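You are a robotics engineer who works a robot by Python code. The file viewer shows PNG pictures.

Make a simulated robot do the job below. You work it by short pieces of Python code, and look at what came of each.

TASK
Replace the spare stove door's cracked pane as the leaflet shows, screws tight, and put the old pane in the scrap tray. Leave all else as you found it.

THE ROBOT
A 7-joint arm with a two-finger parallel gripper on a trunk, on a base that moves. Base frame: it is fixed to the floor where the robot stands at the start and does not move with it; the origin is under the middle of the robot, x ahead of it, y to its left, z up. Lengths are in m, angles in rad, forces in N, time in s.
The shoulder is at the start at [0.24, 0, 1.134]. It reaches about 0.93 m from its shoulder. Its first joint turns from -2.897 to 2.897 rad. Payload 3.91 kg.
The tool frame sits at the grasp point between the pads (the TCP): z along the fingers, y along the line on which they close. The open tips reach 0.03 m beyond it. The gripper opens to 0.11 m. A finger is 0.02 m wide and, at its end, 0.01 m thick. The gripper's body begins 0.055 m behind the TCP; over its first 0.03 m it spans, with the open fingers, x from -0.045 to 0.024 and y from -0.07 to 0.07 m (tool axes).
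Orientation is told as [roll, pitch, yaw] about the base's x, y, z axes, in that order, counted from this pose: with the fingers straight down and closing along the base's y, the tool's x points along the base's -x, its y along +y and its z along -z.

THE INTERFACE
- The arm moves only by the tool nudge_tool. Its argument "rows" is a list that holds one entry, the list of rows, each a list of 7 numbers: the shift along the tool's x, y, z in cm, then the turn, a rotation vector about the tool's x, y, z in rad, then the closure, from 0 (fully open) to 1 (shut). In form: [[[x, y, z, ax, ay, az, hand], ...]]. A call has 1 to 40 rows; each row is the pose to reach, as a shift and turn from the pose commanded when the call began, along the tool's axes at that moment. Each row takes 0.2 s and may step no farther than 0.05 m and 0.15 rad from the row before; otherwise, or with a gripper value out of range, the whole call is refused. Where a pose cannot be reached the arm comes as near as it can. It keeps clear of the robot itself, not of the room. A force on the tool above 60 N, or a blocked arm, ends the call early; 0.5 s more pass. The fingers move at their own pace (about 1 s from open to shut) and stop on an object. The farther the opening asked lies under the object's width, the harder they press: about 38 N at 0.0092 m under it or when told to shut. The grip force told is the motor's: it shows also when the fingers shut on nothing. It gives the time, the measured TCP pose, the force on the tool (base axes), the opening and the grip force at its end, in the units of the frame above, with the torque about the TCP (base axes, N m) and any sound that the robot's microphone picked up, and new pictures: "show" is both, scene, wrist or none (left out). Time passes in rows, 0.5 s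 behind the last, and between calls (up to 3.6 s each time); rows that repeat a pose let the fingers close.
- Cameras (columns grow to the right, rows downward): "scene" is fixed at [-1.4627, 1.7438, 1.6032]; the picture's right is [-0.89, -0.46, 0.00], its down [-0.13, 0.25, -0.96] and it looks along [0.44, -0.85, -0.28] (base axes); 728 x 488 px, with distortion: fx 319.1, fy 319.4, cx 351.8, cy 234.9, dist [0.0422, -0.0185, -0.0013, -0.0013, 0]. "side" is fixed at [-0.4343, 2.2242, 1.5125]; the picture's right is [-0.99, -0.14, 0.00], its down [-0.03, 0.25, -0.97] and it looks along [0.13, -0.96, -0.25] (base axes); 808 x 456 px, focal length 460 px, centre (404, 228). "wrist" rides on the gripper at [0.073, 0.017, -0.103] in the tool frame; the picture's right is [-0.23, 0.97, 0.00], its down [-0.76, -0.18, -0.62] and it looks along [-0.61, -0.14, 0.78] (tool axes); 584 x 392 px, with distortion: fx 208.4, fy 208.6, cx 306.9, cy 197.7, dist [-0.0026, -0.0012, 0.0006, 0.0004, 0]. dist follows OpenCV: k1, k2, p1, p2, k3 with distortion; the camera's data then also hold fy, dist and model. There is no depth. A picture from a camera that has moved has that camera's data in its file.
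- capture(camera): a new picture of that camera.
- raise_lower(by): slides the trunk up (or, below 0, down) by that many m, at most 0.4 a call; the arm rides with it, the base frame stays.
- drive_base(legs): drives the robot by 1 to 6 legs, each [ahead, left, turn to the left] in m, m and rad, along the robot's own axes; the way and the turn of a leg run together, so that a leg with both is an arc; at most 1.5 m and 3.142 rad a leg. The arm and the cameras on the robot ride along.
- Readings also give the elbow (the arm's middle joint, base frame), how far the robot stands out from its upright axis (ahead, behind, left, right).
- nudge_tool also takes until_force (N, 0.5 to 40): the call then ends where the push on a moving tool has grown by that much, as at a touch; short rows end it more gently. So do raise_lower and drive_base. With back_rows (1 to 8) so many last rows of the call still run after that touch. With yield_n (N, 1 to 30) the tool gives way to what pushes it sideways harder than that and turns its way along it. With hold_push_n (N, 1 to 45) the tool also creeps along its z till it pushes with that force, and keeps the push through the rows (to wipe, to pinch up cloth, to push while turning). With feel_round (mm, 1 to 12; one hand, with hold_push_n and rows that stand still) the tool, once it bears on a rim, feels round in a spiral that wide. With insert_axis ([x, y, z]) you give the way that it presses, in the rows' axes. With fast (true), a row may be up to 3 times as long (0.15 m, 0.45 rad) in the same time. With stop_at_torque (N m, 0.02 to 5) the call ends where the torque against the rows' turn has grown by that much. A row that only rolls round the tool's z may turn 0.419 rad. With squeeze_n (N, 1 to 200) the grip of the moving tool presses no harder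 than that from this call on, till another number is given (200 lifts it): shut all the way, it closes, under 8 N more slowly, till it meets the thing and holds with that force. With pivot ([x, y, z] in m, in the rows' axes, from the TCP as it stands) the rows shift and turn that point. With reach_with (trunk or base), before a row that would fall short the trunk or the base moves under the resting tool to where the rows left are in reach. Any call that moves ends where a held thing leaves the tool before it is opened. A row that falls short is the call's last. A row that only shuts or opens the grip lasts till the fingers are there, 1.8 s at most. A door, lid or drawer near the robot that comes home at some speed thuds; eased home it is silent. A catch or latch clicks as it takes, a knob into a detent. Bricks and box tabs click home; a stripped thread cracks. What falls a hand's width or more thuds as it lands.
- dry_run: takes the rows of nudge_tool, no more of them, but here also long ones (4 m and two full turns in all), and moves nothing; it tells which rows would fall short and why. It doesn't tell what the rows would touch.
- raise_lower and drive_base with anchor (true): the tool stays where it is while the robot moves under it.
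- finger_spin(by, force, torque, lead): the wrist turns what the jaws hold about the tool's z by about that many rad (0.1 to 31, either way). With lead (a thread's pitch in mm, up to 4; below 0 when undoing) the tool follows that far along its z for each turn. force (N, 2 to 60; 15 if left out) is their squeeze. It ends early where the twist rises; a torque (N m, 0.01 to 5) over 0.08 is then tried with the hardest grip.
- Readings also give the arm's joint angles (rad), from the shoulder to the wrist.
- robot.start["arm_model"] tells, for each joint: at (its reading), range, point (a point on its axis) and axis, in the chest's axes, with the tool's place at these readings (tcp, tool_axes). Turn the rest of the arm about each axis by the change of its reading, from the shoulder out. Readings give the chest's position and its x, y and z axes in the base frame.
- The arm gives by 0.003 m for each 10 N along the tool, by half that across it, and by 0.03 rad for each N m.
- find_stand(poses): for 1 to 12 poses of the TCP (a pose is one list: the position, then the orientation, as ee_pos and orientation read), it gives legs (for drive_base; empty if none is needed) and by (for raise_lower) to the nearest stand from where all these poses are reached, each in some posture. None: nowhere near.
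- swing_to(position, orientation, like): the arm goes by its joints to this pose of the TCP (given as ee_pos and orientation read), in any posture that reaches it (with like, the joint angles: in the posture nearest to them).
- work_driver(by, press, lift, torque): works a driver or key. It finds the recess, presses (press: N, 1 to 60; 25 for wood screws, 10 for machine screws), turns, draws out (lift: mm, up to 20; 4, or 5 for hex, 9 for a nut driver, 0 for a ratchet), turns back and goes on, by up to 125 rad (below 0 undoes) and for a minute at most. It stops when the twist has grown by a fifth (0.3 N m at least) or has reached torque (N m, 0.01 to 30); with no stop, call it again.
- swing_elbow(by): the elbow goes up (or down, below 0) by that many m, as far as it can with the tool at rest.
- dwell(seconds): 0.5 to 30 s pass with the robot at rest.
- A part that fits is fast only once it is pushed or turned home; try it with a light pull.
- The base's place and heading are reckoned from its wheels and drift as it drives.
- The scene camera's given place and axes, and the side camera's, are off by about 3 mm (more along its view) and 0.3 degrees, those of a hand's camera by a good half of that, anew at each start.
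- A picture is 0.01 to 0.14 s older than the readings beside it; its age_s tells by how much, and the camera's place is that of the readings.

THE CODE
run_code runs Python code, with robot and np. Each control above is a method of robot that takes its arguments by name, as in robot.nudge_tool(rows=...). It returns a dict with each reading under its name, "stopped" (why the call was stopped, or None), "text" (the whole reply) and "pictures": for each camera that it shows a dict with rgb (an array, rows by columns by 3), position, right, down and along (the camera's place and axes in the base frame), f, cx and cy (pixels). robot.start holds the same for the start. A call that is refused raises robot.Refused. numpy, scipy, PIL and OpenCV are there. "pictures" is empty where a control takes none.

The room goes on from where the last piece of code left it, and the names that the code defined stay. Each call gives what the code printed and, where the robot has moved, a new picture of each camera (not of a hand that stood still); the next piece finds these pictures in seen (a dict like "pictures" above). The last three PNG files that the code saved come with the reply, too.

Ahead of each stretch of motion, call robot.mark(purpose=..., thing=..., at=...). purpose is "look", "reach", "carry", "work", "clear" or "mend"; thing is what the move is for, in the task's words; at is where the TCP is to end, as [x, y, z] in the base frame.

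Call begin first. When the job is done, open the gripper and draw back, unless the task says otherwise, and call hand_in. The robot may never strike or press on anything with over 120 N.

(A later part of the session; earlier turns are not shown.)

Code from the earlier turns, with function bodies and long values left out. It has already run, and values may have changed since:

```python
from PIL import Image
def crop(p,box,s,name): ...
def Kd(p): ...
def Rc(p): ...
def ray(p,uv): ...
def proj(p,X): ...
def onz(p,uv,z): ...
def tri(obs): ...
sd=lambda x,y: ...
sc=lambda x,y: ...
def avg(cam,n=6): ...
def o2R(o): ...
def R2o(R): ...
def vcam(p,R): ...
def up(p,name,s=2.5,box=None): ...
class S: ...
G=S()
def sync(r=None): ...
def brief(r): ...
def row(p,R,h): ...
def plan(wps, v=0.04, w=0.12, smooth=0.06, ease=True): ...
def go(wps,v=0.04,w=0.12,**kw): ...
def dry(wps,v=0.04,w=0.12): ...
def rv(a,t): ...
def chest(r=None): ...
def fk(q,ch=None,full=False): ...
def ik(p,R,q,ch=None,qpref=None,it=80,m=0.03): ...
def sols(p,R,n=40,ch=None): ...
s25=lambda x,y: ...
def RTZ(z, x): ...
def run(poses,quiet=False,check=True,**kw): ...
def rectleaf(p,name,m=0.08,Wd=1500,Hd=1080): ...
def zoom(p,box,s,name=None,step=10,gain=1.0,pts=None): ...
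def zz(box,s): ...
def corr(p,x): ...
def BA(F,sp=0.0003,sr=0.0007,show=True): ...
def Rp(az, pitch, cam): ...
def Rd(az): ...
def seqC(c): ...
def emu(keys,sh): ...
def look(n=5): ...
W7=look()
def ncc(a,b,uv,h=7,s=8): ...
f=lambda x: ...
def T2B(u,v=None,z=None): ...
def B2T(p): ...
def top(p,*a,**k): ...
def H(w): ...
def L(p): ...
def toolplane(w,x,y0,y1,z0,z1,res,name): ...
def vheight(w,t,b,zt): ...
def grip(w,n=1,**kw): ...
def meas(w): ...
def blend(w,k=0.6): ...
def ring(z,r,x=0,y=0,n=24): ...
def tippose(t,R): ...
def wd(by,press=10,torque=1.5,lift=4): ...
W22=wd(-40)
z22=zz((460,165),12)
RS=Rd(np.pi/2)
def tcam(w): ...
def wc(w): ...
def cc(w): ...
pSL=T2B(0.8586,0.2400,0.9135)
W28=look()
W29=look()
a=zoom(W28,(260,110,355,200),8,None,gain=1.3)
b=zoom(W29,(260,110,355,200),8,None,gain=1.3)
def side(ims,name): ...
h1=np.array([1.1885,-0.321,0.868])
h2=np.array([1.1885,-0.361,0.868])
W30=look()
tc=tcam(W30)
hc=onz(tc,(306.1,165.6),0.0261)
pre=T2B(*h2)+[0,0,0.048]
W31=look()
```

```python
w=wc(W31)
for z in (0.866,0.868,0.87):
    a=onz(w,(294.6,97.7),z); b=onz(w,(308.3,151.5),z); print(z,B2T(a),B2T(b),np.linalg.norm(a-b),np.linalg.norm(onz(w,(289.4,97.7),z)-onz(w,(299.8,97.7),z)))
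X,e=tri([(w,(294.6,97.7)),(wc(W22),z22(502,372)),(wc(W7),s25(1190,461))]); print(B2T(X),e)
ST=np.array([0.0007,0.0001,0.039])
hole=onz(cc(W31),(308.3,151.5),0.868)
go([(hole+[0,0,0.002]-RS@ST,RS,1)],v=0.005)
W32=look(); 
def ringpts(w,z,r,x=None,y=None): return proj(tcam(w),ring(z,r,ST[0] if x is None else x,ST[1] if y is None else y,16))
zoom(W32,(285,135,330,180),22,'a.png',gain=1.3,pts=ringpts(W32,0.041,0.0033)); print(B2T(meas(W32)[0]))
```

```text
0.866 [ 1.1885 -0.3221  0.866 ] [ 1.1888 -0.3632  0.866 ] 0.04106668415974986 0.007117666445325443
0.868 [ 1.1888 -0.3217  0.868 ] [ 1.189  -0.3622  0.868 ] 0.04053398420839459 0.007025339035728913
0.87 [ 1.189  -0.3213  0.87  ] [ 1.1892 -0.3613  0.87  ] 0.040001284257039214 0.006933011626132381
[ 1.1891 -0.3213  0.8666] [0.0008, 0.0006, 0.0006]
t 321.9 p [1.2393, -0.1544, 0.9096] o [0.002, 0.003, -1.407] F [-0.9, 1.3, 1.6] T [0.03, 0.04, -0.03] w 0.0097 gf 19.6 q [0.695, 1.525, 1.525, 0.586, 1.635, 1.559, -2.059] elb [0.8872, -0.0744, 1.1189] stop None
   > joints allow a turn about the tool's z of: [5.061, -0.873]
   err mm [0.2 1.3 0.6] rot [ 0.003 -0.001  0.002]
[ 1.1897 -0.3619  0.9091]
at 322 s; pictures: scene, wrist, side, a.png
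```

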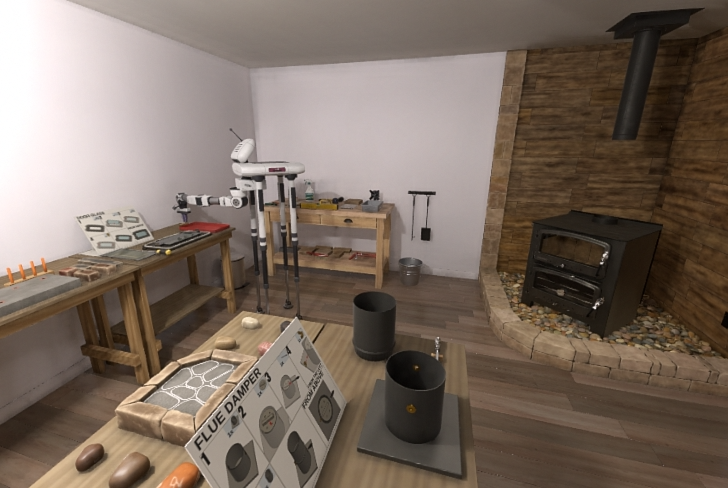

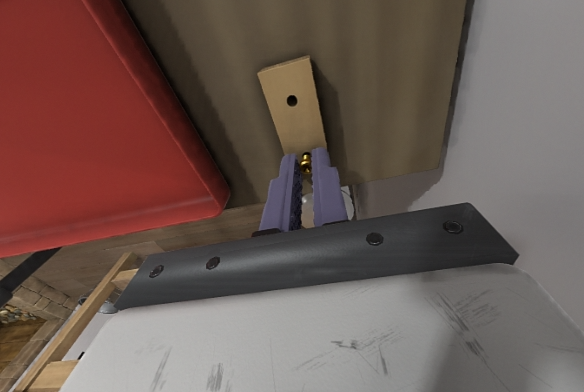

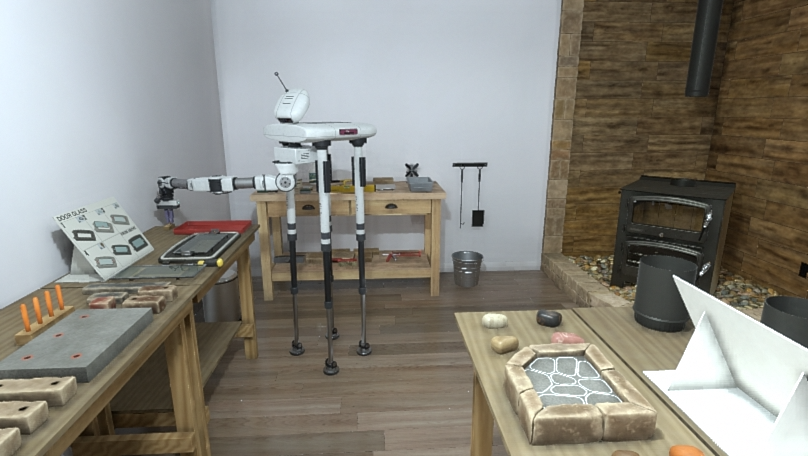

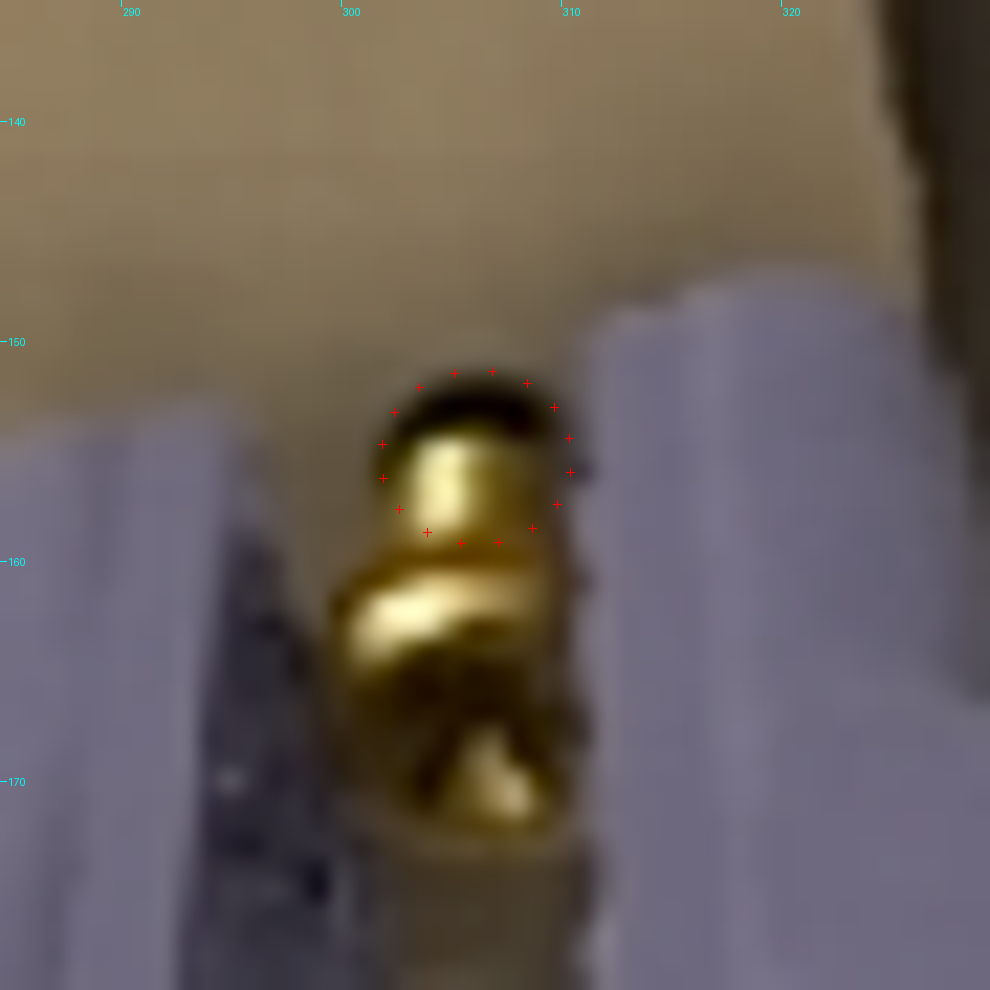

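```python
def touch(d,step=0.001,f=2.0,R=None,**kw):
    # straight move by d (base axes) until a touch; keeps the commanded line
    p0,R0_=G.p.copy(),G.R.copy(); d=np.array(d,float)
    r=run(plan([(p0+d,R0_,G.h)],v=step,ease=False),until_force=f,**kw)
    if r['stopped']:
        w=look(); n=d/np.linalg.norm(d); G.p=p0+n*((meas(w)[0]-p0)@n); G.R=R0_
    else: w=look()
    print('   at',B2T(meas(w)[0])); return w
W33=touch([0,0,-0.013])
zoom(W33,(285,135,330,180),16,'a.png',gain=1.3)
```

```text
t 324.6 p [1.2399, -0.1544, 0.8995] o [0.002, 0.003, -1.407] F [0.8, 1.7, 0.1] T [0.05, 0.01, -0.03] w 0.0097 gf 19.8 q [0.696, 1.515, 1.531, 0.581, 1.637, 1.546, -2.056] elb [0.886, -0.0742, 1.1146] stop stopped in row 11: the force on the tool changed by as much as was asked; the commanded pose now lies on the row's line, as far along as the tool got
   > joints allow a turn about the tool's z of: [5.061, -0.873]
   > stopped in row 11: the force on the tool changed by as much as was asked; the commanded pose now lies on the row's line, as far along as the tool got
   err mm [0. 0. 0.] rot [0. 0. 0.]
   at [ 1.1899 -0.3618  0.8994]
at 325 s; pictures: scene, wrist, side, a.png
```

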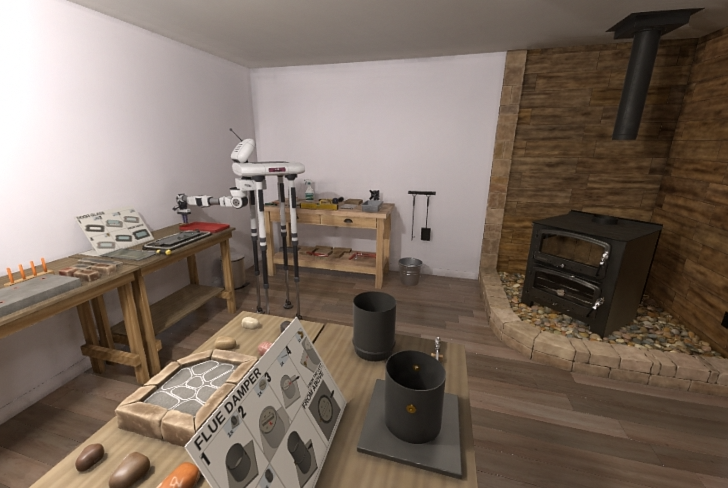

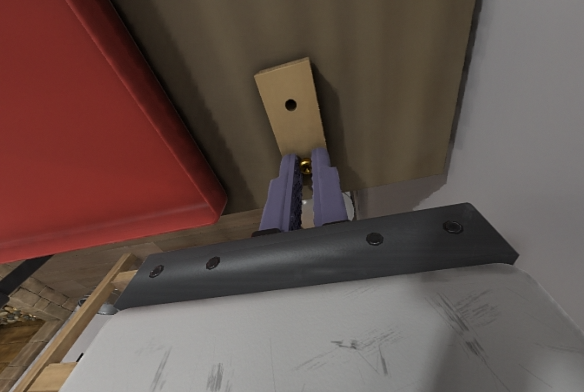

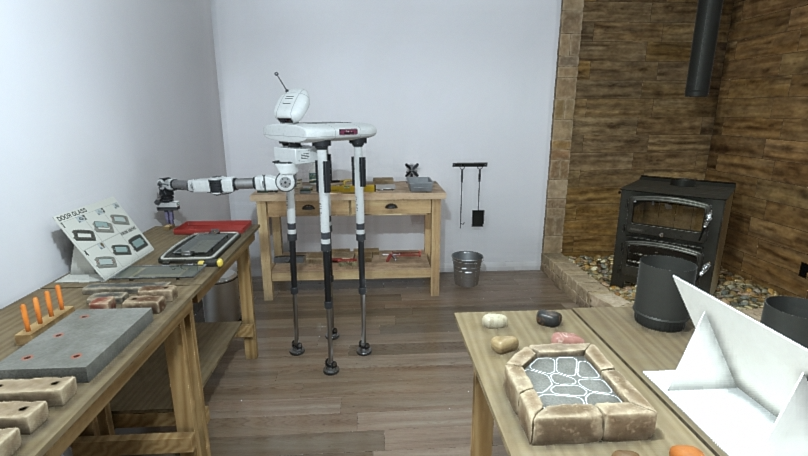

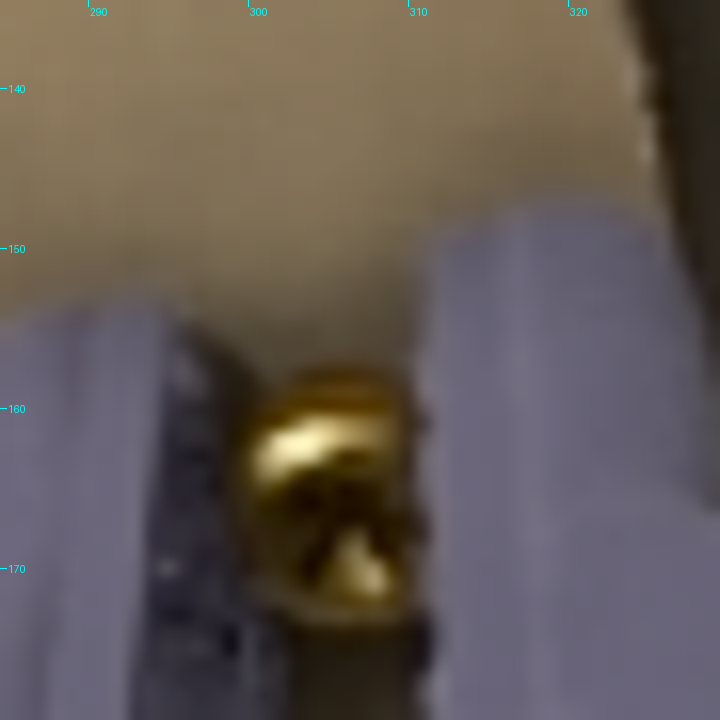

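```python
PARK2=(G.p.copy(),G.R.copy())
robot.mark(purpose="clear",thing="left screw",at=L(G.p+[0,0,0.03]))
grip(0.02,1,quiet=True)
W34=look()
sR=np.array([0.863,-0.119,0.8895]); pre=T2B(sR[0],sR[1],0.9335)
robot.mark(purpose="reach",thing="right screw",at=L(pre-[0,0,0.02]))
go([(G.p+[0,0,0.04],None,None),(pre+[0.03,-0.015,0.025],RS,None),(pre,RS,None)])
W35=look(); blend(W35); side([zoom(W34,(285,135,330,180),12,None,gain=1.3),zoom(W35,(260,110,355,200),10,None,gain=1.3)],'a.png')
```

```text
t 328.5 p [0.8785, 0.0327, 0.934] o [0.003, -0.001, -1.408] F [0.0, 0.2, -0.3] T [0.03, 0.02, 0.03] w 0.0197 gf 0.0 q [-0.595, 1.496, 1.518, 2.217, 1.602, 1.655, -2.398] elb [0.5718, 0.225, 1.1081] stop None
   > joints allow a turn about the tool's z of: [5.236, -0.524]
   err mm [0.7 0.7 0.5] rot [-0.001 -0.003  0.001]
at 328 s; pictures: scene, wrist, side, a.png
```

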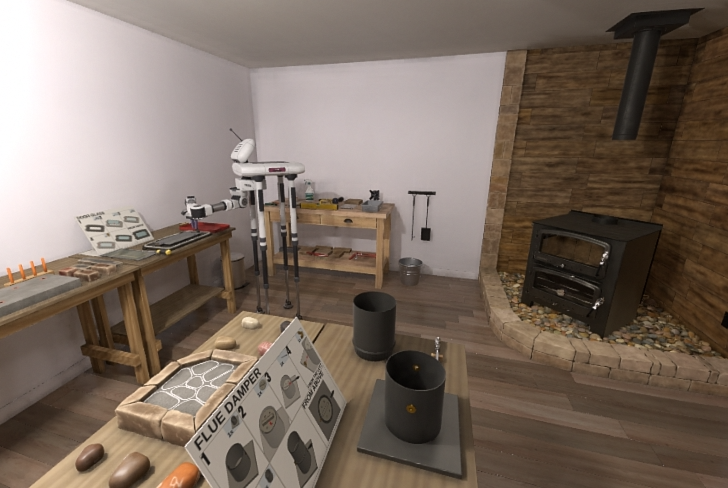

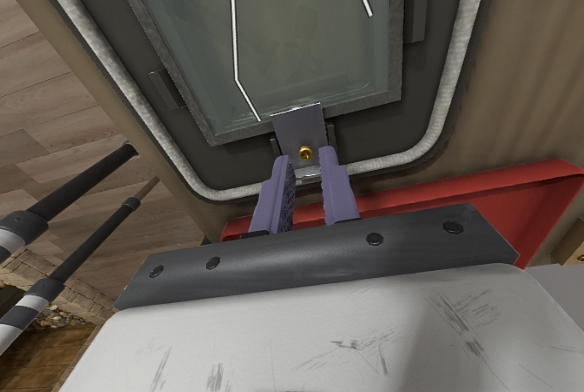

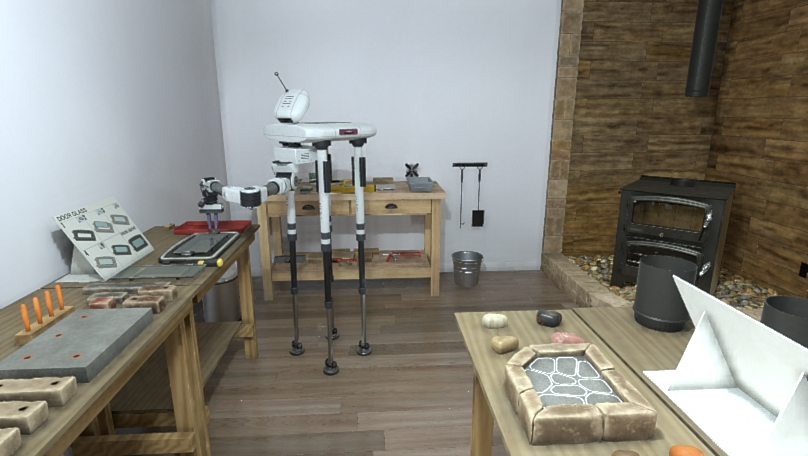

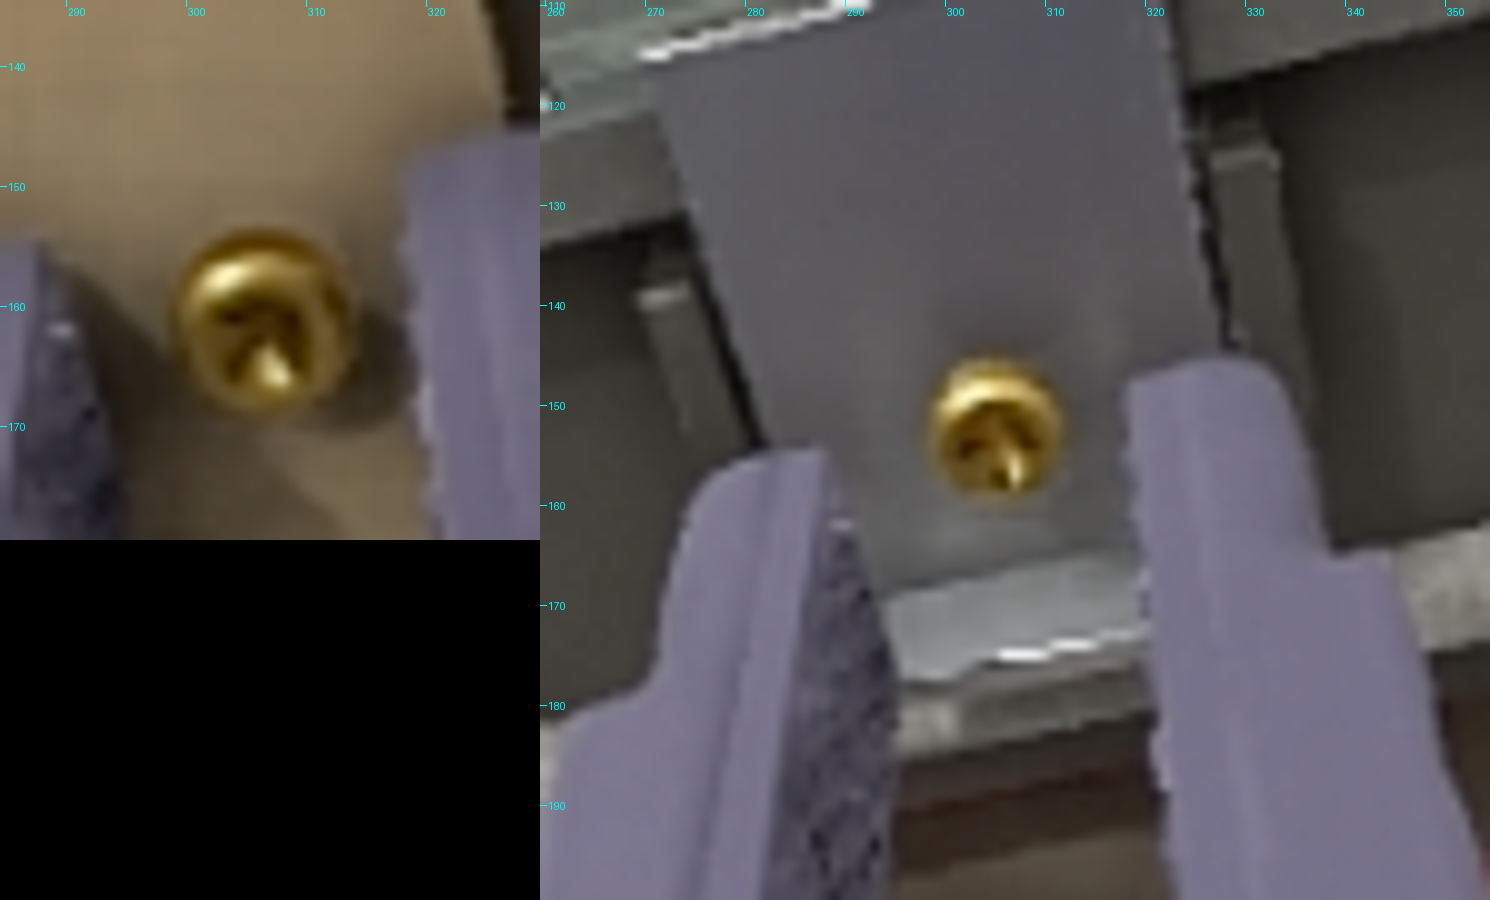

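```python
X=onz(cc(W35),(305.1,152.8),0.8875); print(B2T(X),B2T(onz(wc(W35),(305.1,152.8),0.8875)))
pSR=X.copy(); pSR[2]=0.9135
run(plan([(pSR,RS,H(0.02))],v=0.005),until_force=4,quiet=True)
W36=look(); blend(W36,0.3)
grip(0.0,1,squeeze_n=20)
W37=look(); blend(W37,0.3); PICK_SR=(G.p.copy(),G.R.copy()); print(B2T(meas(W37)[0]))
assert 0.008<G.r['grip_width']<0.011
robot.mark(purpose="carry",thing="right screw",at=L(T2B(*h1)+[0,0,0.031]))
run(plan([(G.p+[0,0,0.018],None,1)],v=0.004),until_force=5)
W38=look(); side([zoom(w,(275,125,335,190),8,None,gain=1.3) for w in (W36,W37,W38)],'a.png')
```

```text
[ 0.8627 -0.1186  0.8875] [ 0.863  -0.1188  0.8875]
t 331.1 p [0.8767, 0.0333, 0.9152] o [-0.005, 0.0, -1.416] F [-0.3, 1.1, 0.1] T [0.04, -0.01, -0.01] w 0.0097 gf 19.1 q [-0.599, 1.477, 1.569, 2.211, 1.641, 1.634, -2.384] elb [0.5713, 0.2251, 1.1016] stop None
   > mean force: [-0.14, 0.03, -0.16]
   > joints allow a turn about the tool's z of: [5.236, -0.698]
   err mm [-0.4  0.9  1.5] rot [-0.     0.002 -0.004]
[ 0.8619 -0.1186  0.9148]
t 332.7 p [0.8768, 0.0343, 0.933] o [-0.005, 0.0, -1.414] F [1.1, -0.2, 0.7] T [-0.01, -0.01, 0.01] w 0.0096 gf 18.4 q [-0.597, 1.499, 1.527, 2.211, 1.597, 1.653, -2.384] elb [0.5735, 0.2242, 1.11] stop None
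   > joints allow a turn about the tool's z of: [5.236, -0.524]
   err mm [-0.2  1.9  1. ] rot [ 0.     0.002 -0.001]
at 333 s; pictures: scene, wrist, side, a.png
```

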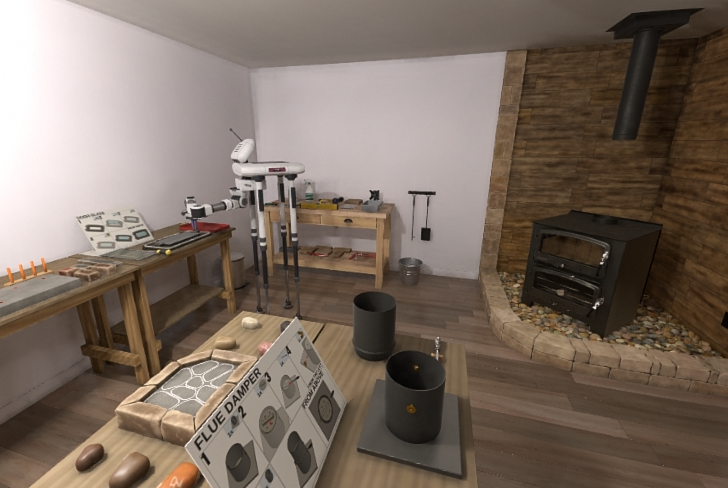

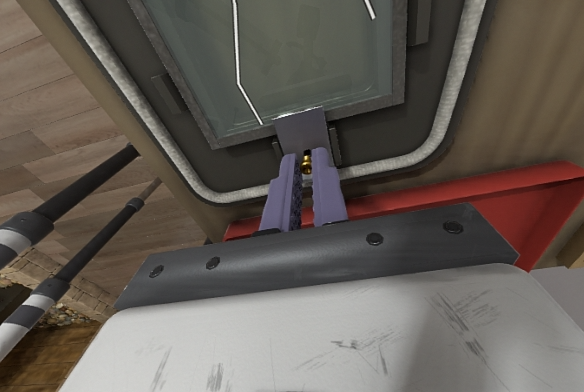

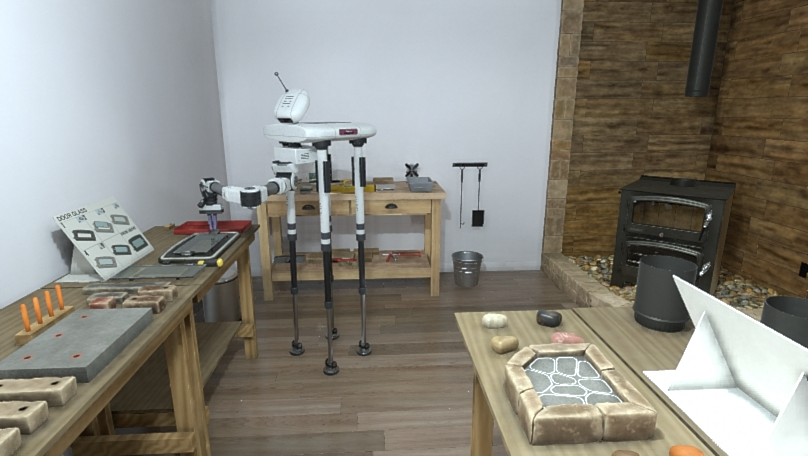

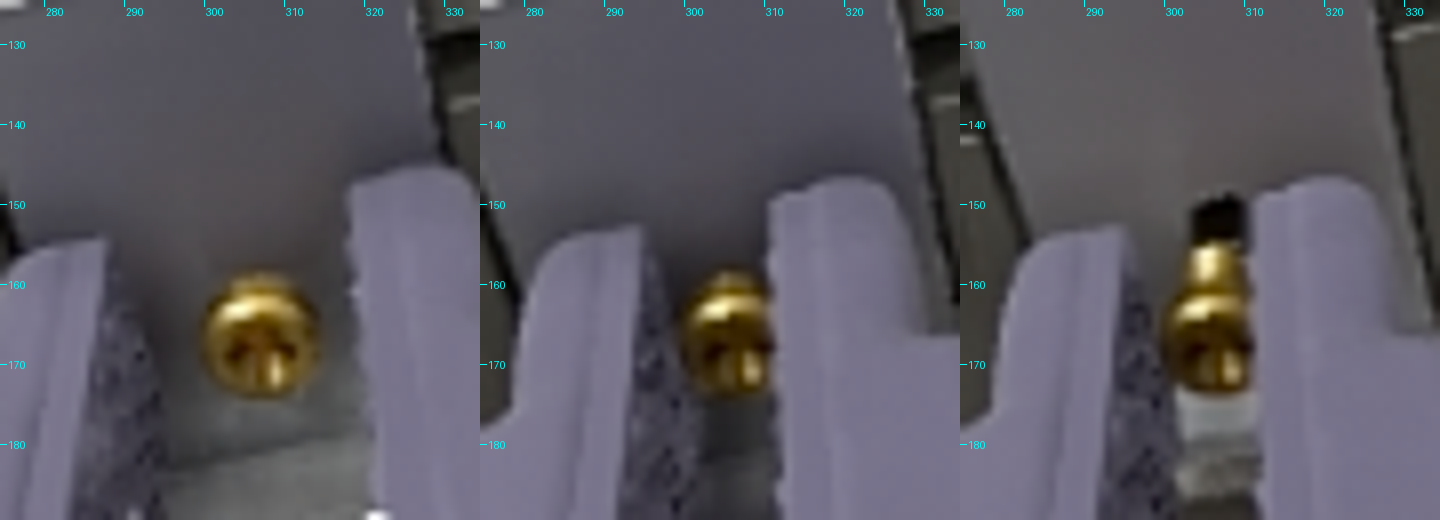

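```python
blend(W38,0.5)
hc=onz(tcam(W38),(306.3,166.7),0.027); print(hc); ST=np.array([hc[0]+0.0002,0.0001,0.04])
h1=np.array([1.1897,-0.3215,0.8685]); pre=T2B(*h1)+[0,0,0.007]-RS@ST
go([(G.p+[0,0,0.02],None,1),(pre+[-0.025,0.012,0.03],RS,1),(pre,RS,1)])
W39=look(); blend(W39); zoom(W39,(275,130,340,205),14,'a.png',gain=1.3,pts=ringpts(W39,meas(W39)[0][2]-0.8685,0.0033))
```

```text
[-0.001  -0.0002  0.027 ]
t 335.5 p [1.2338, -0.1129, 0.9152] o [0.0, 0.004, -1.408] F [0.1, -1.1, -0.5] T [0.02, -0.01, 0.02] w 0.0096 gf 19.0 q [0.599, 1.538, 1.541, 0.66, 1.618, 1.564, -2.039] elb [0.8794, -0.0395, 1.1247] stop None
   > joints allow a turn about the tool's z of: [4.887, -0.873]
   err mm [ 1.2  1.6 -0.3] rot [0.004 0.001 0.001]
at 336 s; pictures: scene, wrist, side, a.png
```

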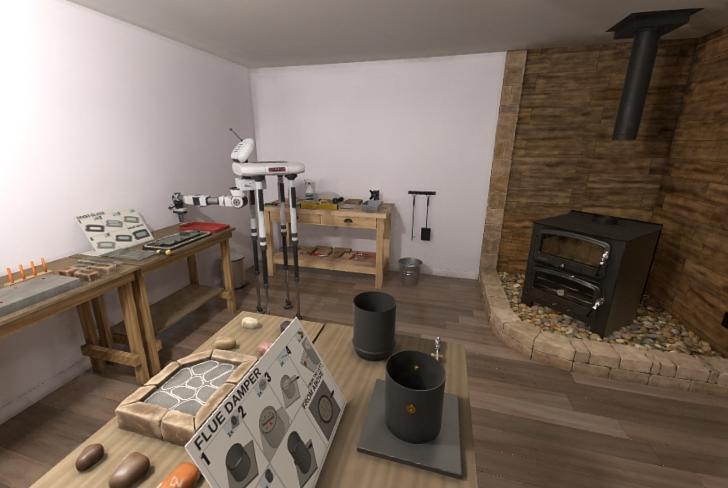

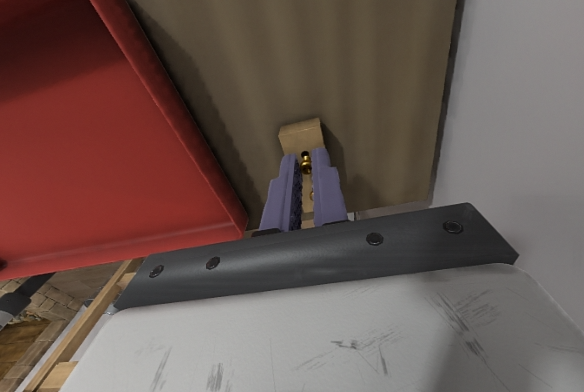

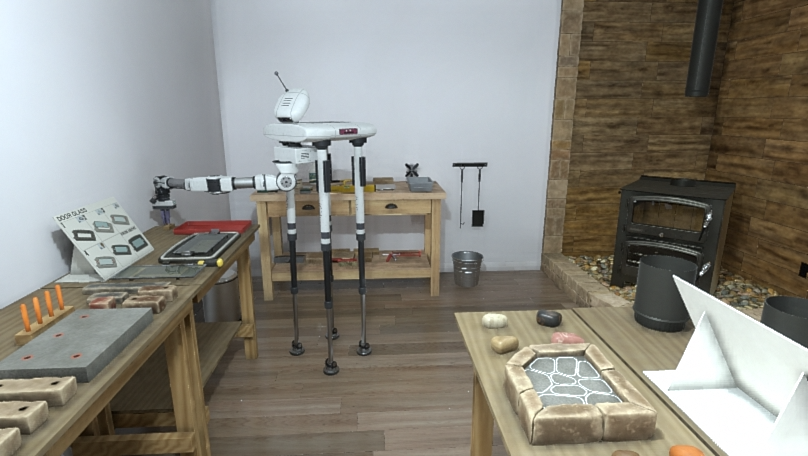

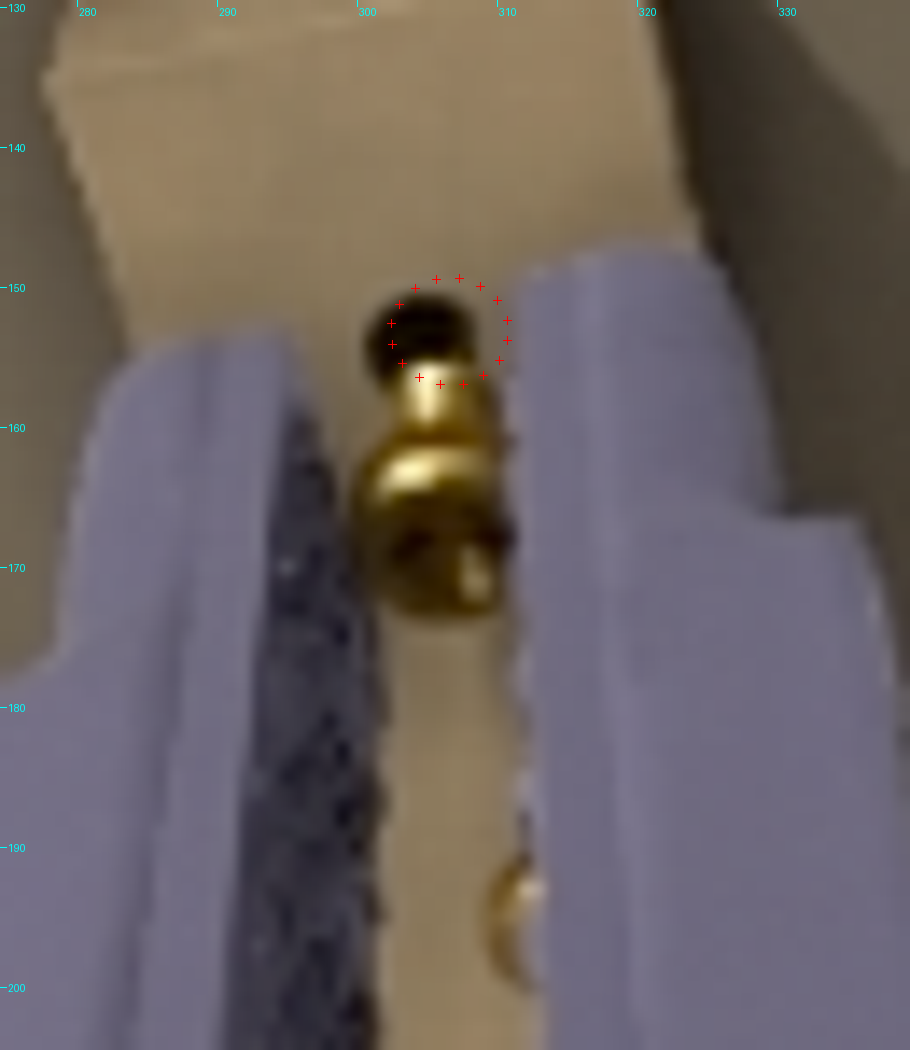

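```python
hole=onz(cc(W39),(304.5,154.3),0.8685+G.p[2]-meas(W39)[0][2])
go([(hole+[0,0,0.002]-RS@ST,RS,1)],v=0.004,quiet=True)
W40=look(); a=zoom(W40,(285,135,330,180),14,None,gain=1.3,pts=ringpts(W40,0.042,0.0033))
W41=touch([0,0,-0.014])
side([a,zoom(W41,(285,135,330,180),14,None,gain=1.3)],'a.png')
```

```text
t 339.5 p [1.2315, -0.1148, 0.9] o [0.006, -0.004, -1.412] F [-0.2, 0.1, -0.5] T [-0.05, 0.0, 0.0] w 0.0096 gf 19.0 q [0.581, 1.515, 1.546, 0.693, 1.625, 1.538, -2.047] elb [0.8774, -0.0349, 1.1169] stop stopped in row 13: the force on the tool changed by as much as was asked; the commanded pose now lies on the row's line, as far along as the tool got
   > joints allow a turn about the tool's z of: [5.061, -0.873]
   > stopped in row 13: the force on the tool changed by as much as was asked; the commanded pose now lies on the row's line, as far along as the tool got
   err mm [0. 0. 0.] rot [0. 0. 0.]
   at [ 1.1886 -0.3216  0.9006]
at 340 s; pictures: scene, wrist, side, a.png
```

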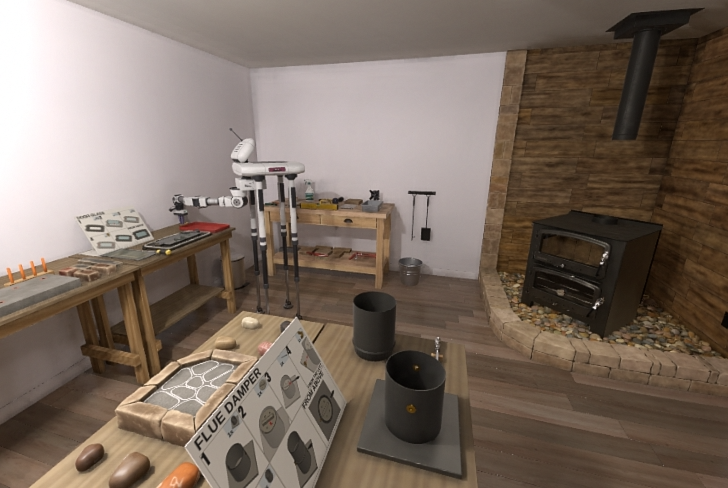

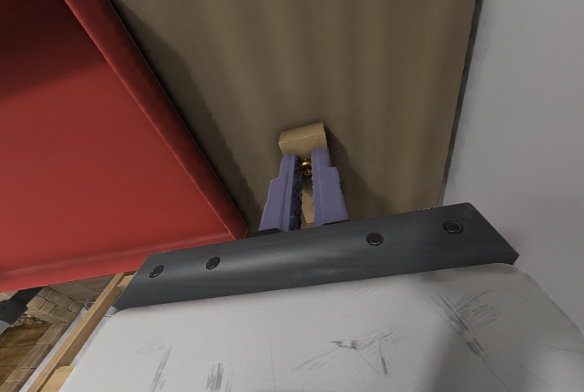

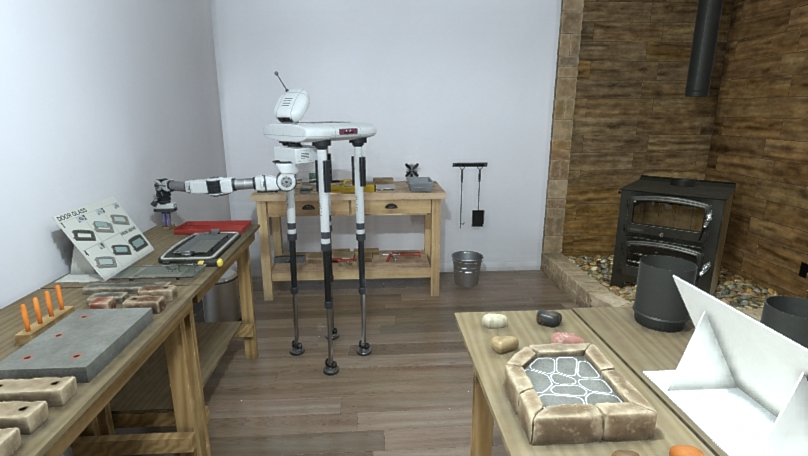

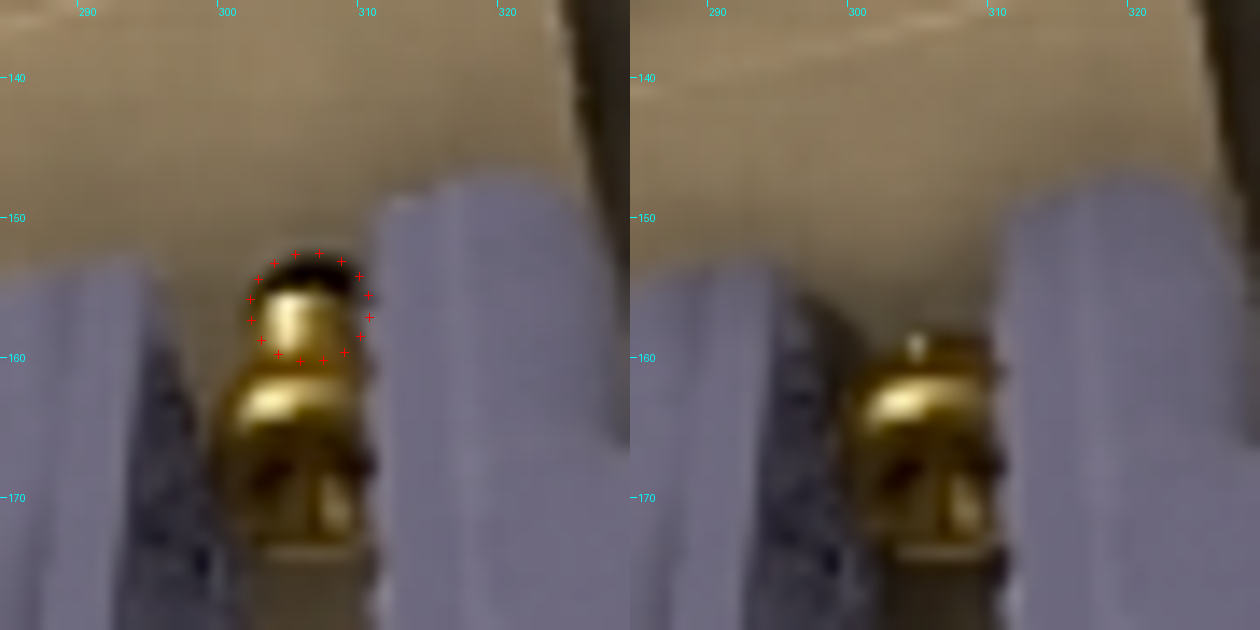

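```python
PARK1=(G.p.copy(),G.R.copy())
robot.mark(purpose="clear",thing="right screw",at=L(G.p+[0,0,0.03]))
grip(0.02,1,quiet=True)
W42=look()
AZ=0.012; RCl=Rd(AZ)
pre=T2B(0.863,-0.135,0.937)
robot.mark(purpose="reach",thing="right clip",at=L(pre-[0,0,0.021]))
go([(G.p+[0,0,0.04],None,None),(pre+[0.03,-0.015,0.02],Rd(0.1),None),(pre,RCl,None)],w=0.14)
W43=look(); blend(W43); side([zoom(W42,(285,135,330,210),10,None,gain=1.3),zoom(W43,(230,100,355,200),8,None,gain=1.3)],'a.png')
side([top(wc(W43),z,0.82,0.90,-0.16,-0.08,0.0001,None,0.01) for z in (0.8815,0.897)],'b.png')
```

```text
t 343.5 p [0.877, 0.015, 0.9362] o [0.001, 0.004, -2.973] F [1.0, -0.8, 1.3] T [-0.01, -0.01, 0.03] w 0.0199 gf 0.1 q [-0.571, 1.517, 1.536, 2.243, 1.593, 1.628, -0.885] elb [0.5802, 0.2265, 1.1211] stop None
   > joints allow a turn about the tool's z of: [3.84, -2.094]
   err mm [-3.4 -1.3 -0.8] rot [-0.    -0.004 -0.005]
at 344 s; pictures: scene, wrist, side, a.png, b.png
```

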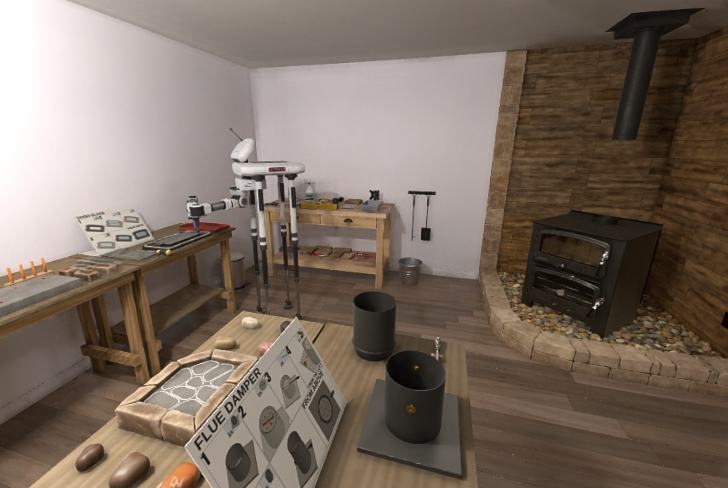

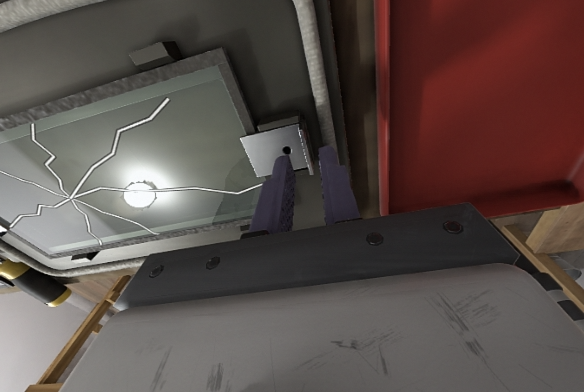

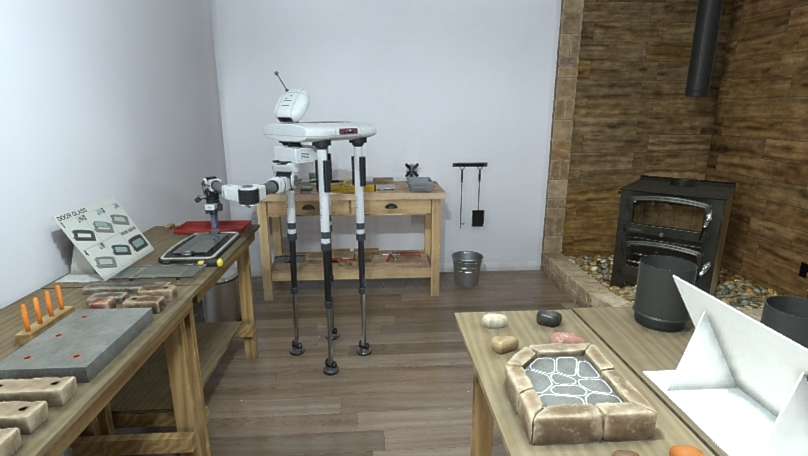

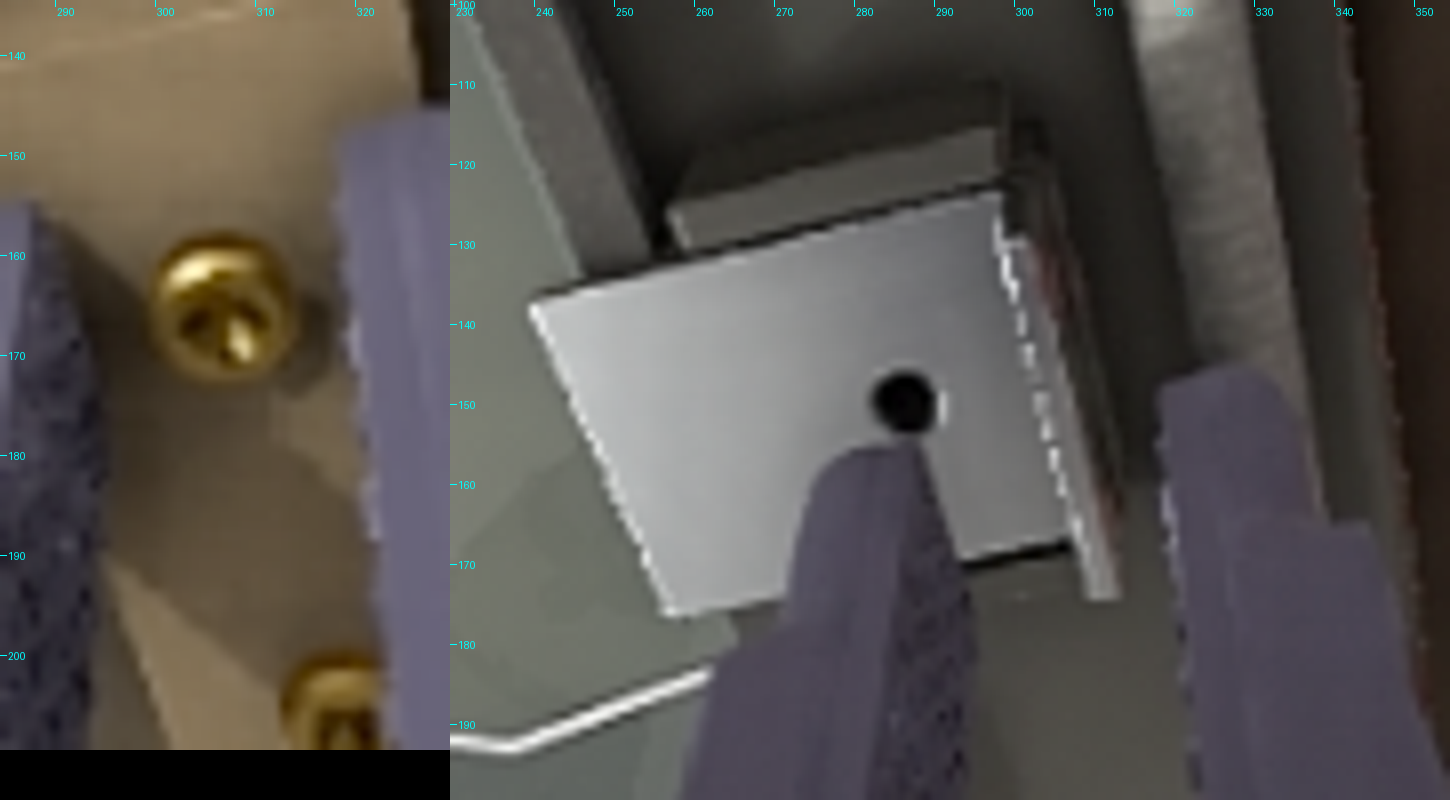

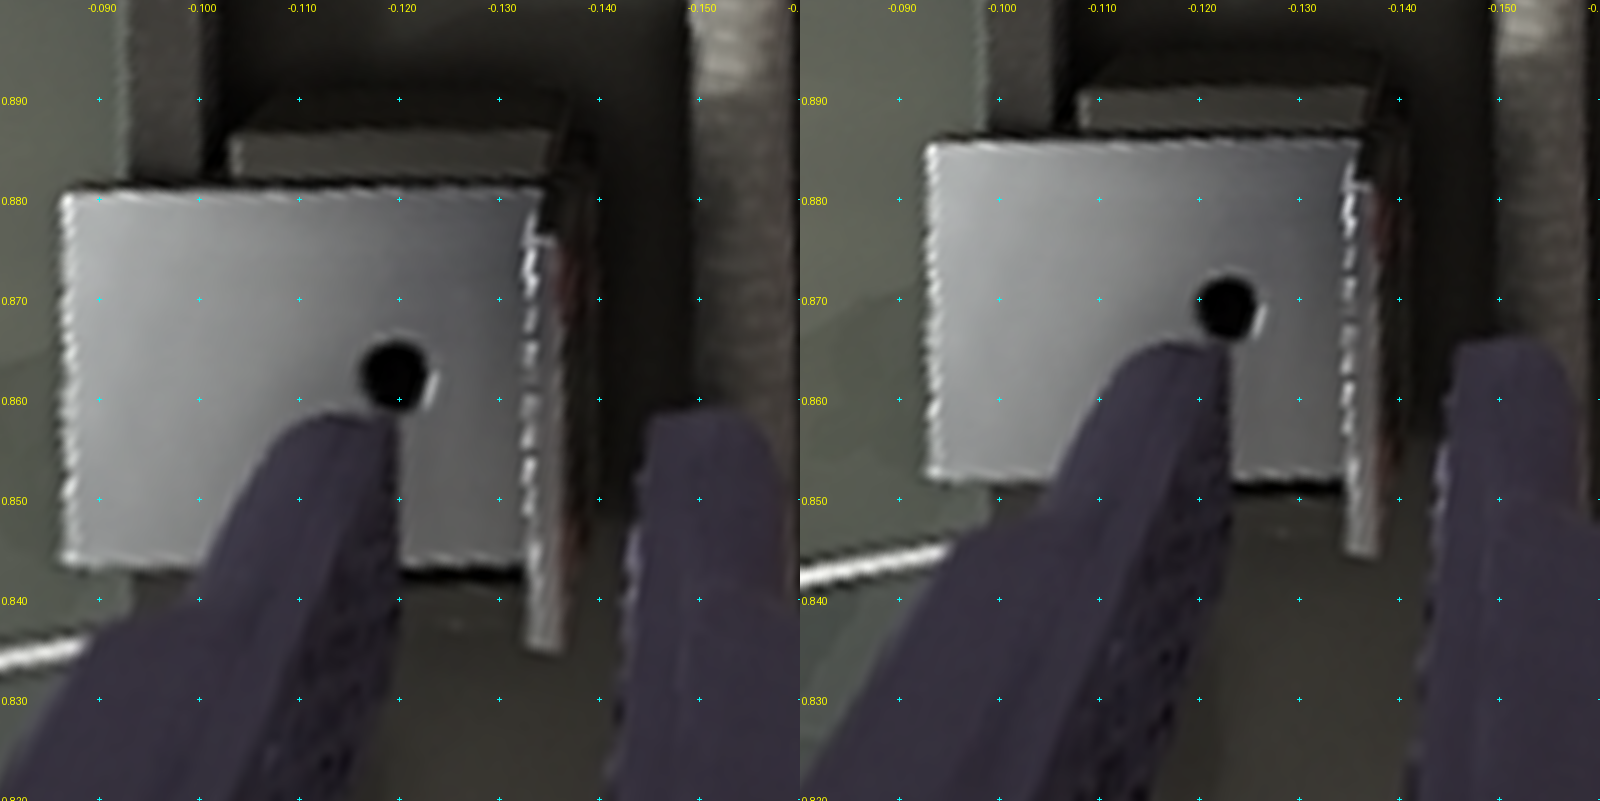

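```python
def off(w): return G.p-meas(w)[0]
pCR=T2B(0.8628,-0.1360,0.9155)+off(W43)*[1,1,0]
run(plan([(pCR,RCl,H(0.016))],v=0.005),until_force=4,quiet=True)
W44=look()
grip(0.0,1,squeeze_n=30)
W45=look(); blend(W45,0.4); PICK_CR=(G.p.copy(),G.R.copy()); print(B2T(meas(W45)[0]))
assert 0.0008<G.r['grip_width']<0.005
parkR=T2B(1.055,-0.135,0.8855)
robot.mark(purpose="carry",thing="right clip",at=L(parkR))
run(plan([(G.p+[0,0,0.012],None,1)],v=0.004),until_force=5)
W46=look(); side([zoom(w,(220,100,345,200),4,None,gain=1.3) for w in (W44,W45,W46)],'a.png')
```

```text
t 346.4 p [0.8827, 0.0165, 0.9152] o [0.003, 0.003, -2.966] F [-0.4, 0.2, -0.1] T [-0.03, -0.01, 0.03] w 0.002 gf 38.0 q [-0.56, 1.496, 1.585, 2.224, 1.641, 1.602, -0.883] elb [0.5845, 0.2227, 1.1099] stop None
   > mean force: [-0.22, 0.27, 0.07]
   > joints allow a turn about the tool's z of: [3.84, -2.094]
   err mm [ 1.1  0.9 -0.3] rot [-0.002 -0.003  0.002]
[ 0.8653 -0.1356  0.9152]
t 347.9 p [0.8807, 0.0172, 0.9284] o [0.003, 0.003, -2.966] F [0.2, 0.0, -0.4] T [-0.03, 0.01, -0.01] w 0.002 gf 37.8 q [-0.56, 1.511, 1.555, 2.224, 1.609, 1.616, -0.885] elb [0.5864, 0.2255, 1.1175] stop None
   > joints allow a turn about the tool's z of: [3.84, -2.094]
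   err mm [-1.3  1.4  1. ] rot [-0.002 -0.002  0.001]
at 348 s; pictures: scene, wrist, side, a.png
```

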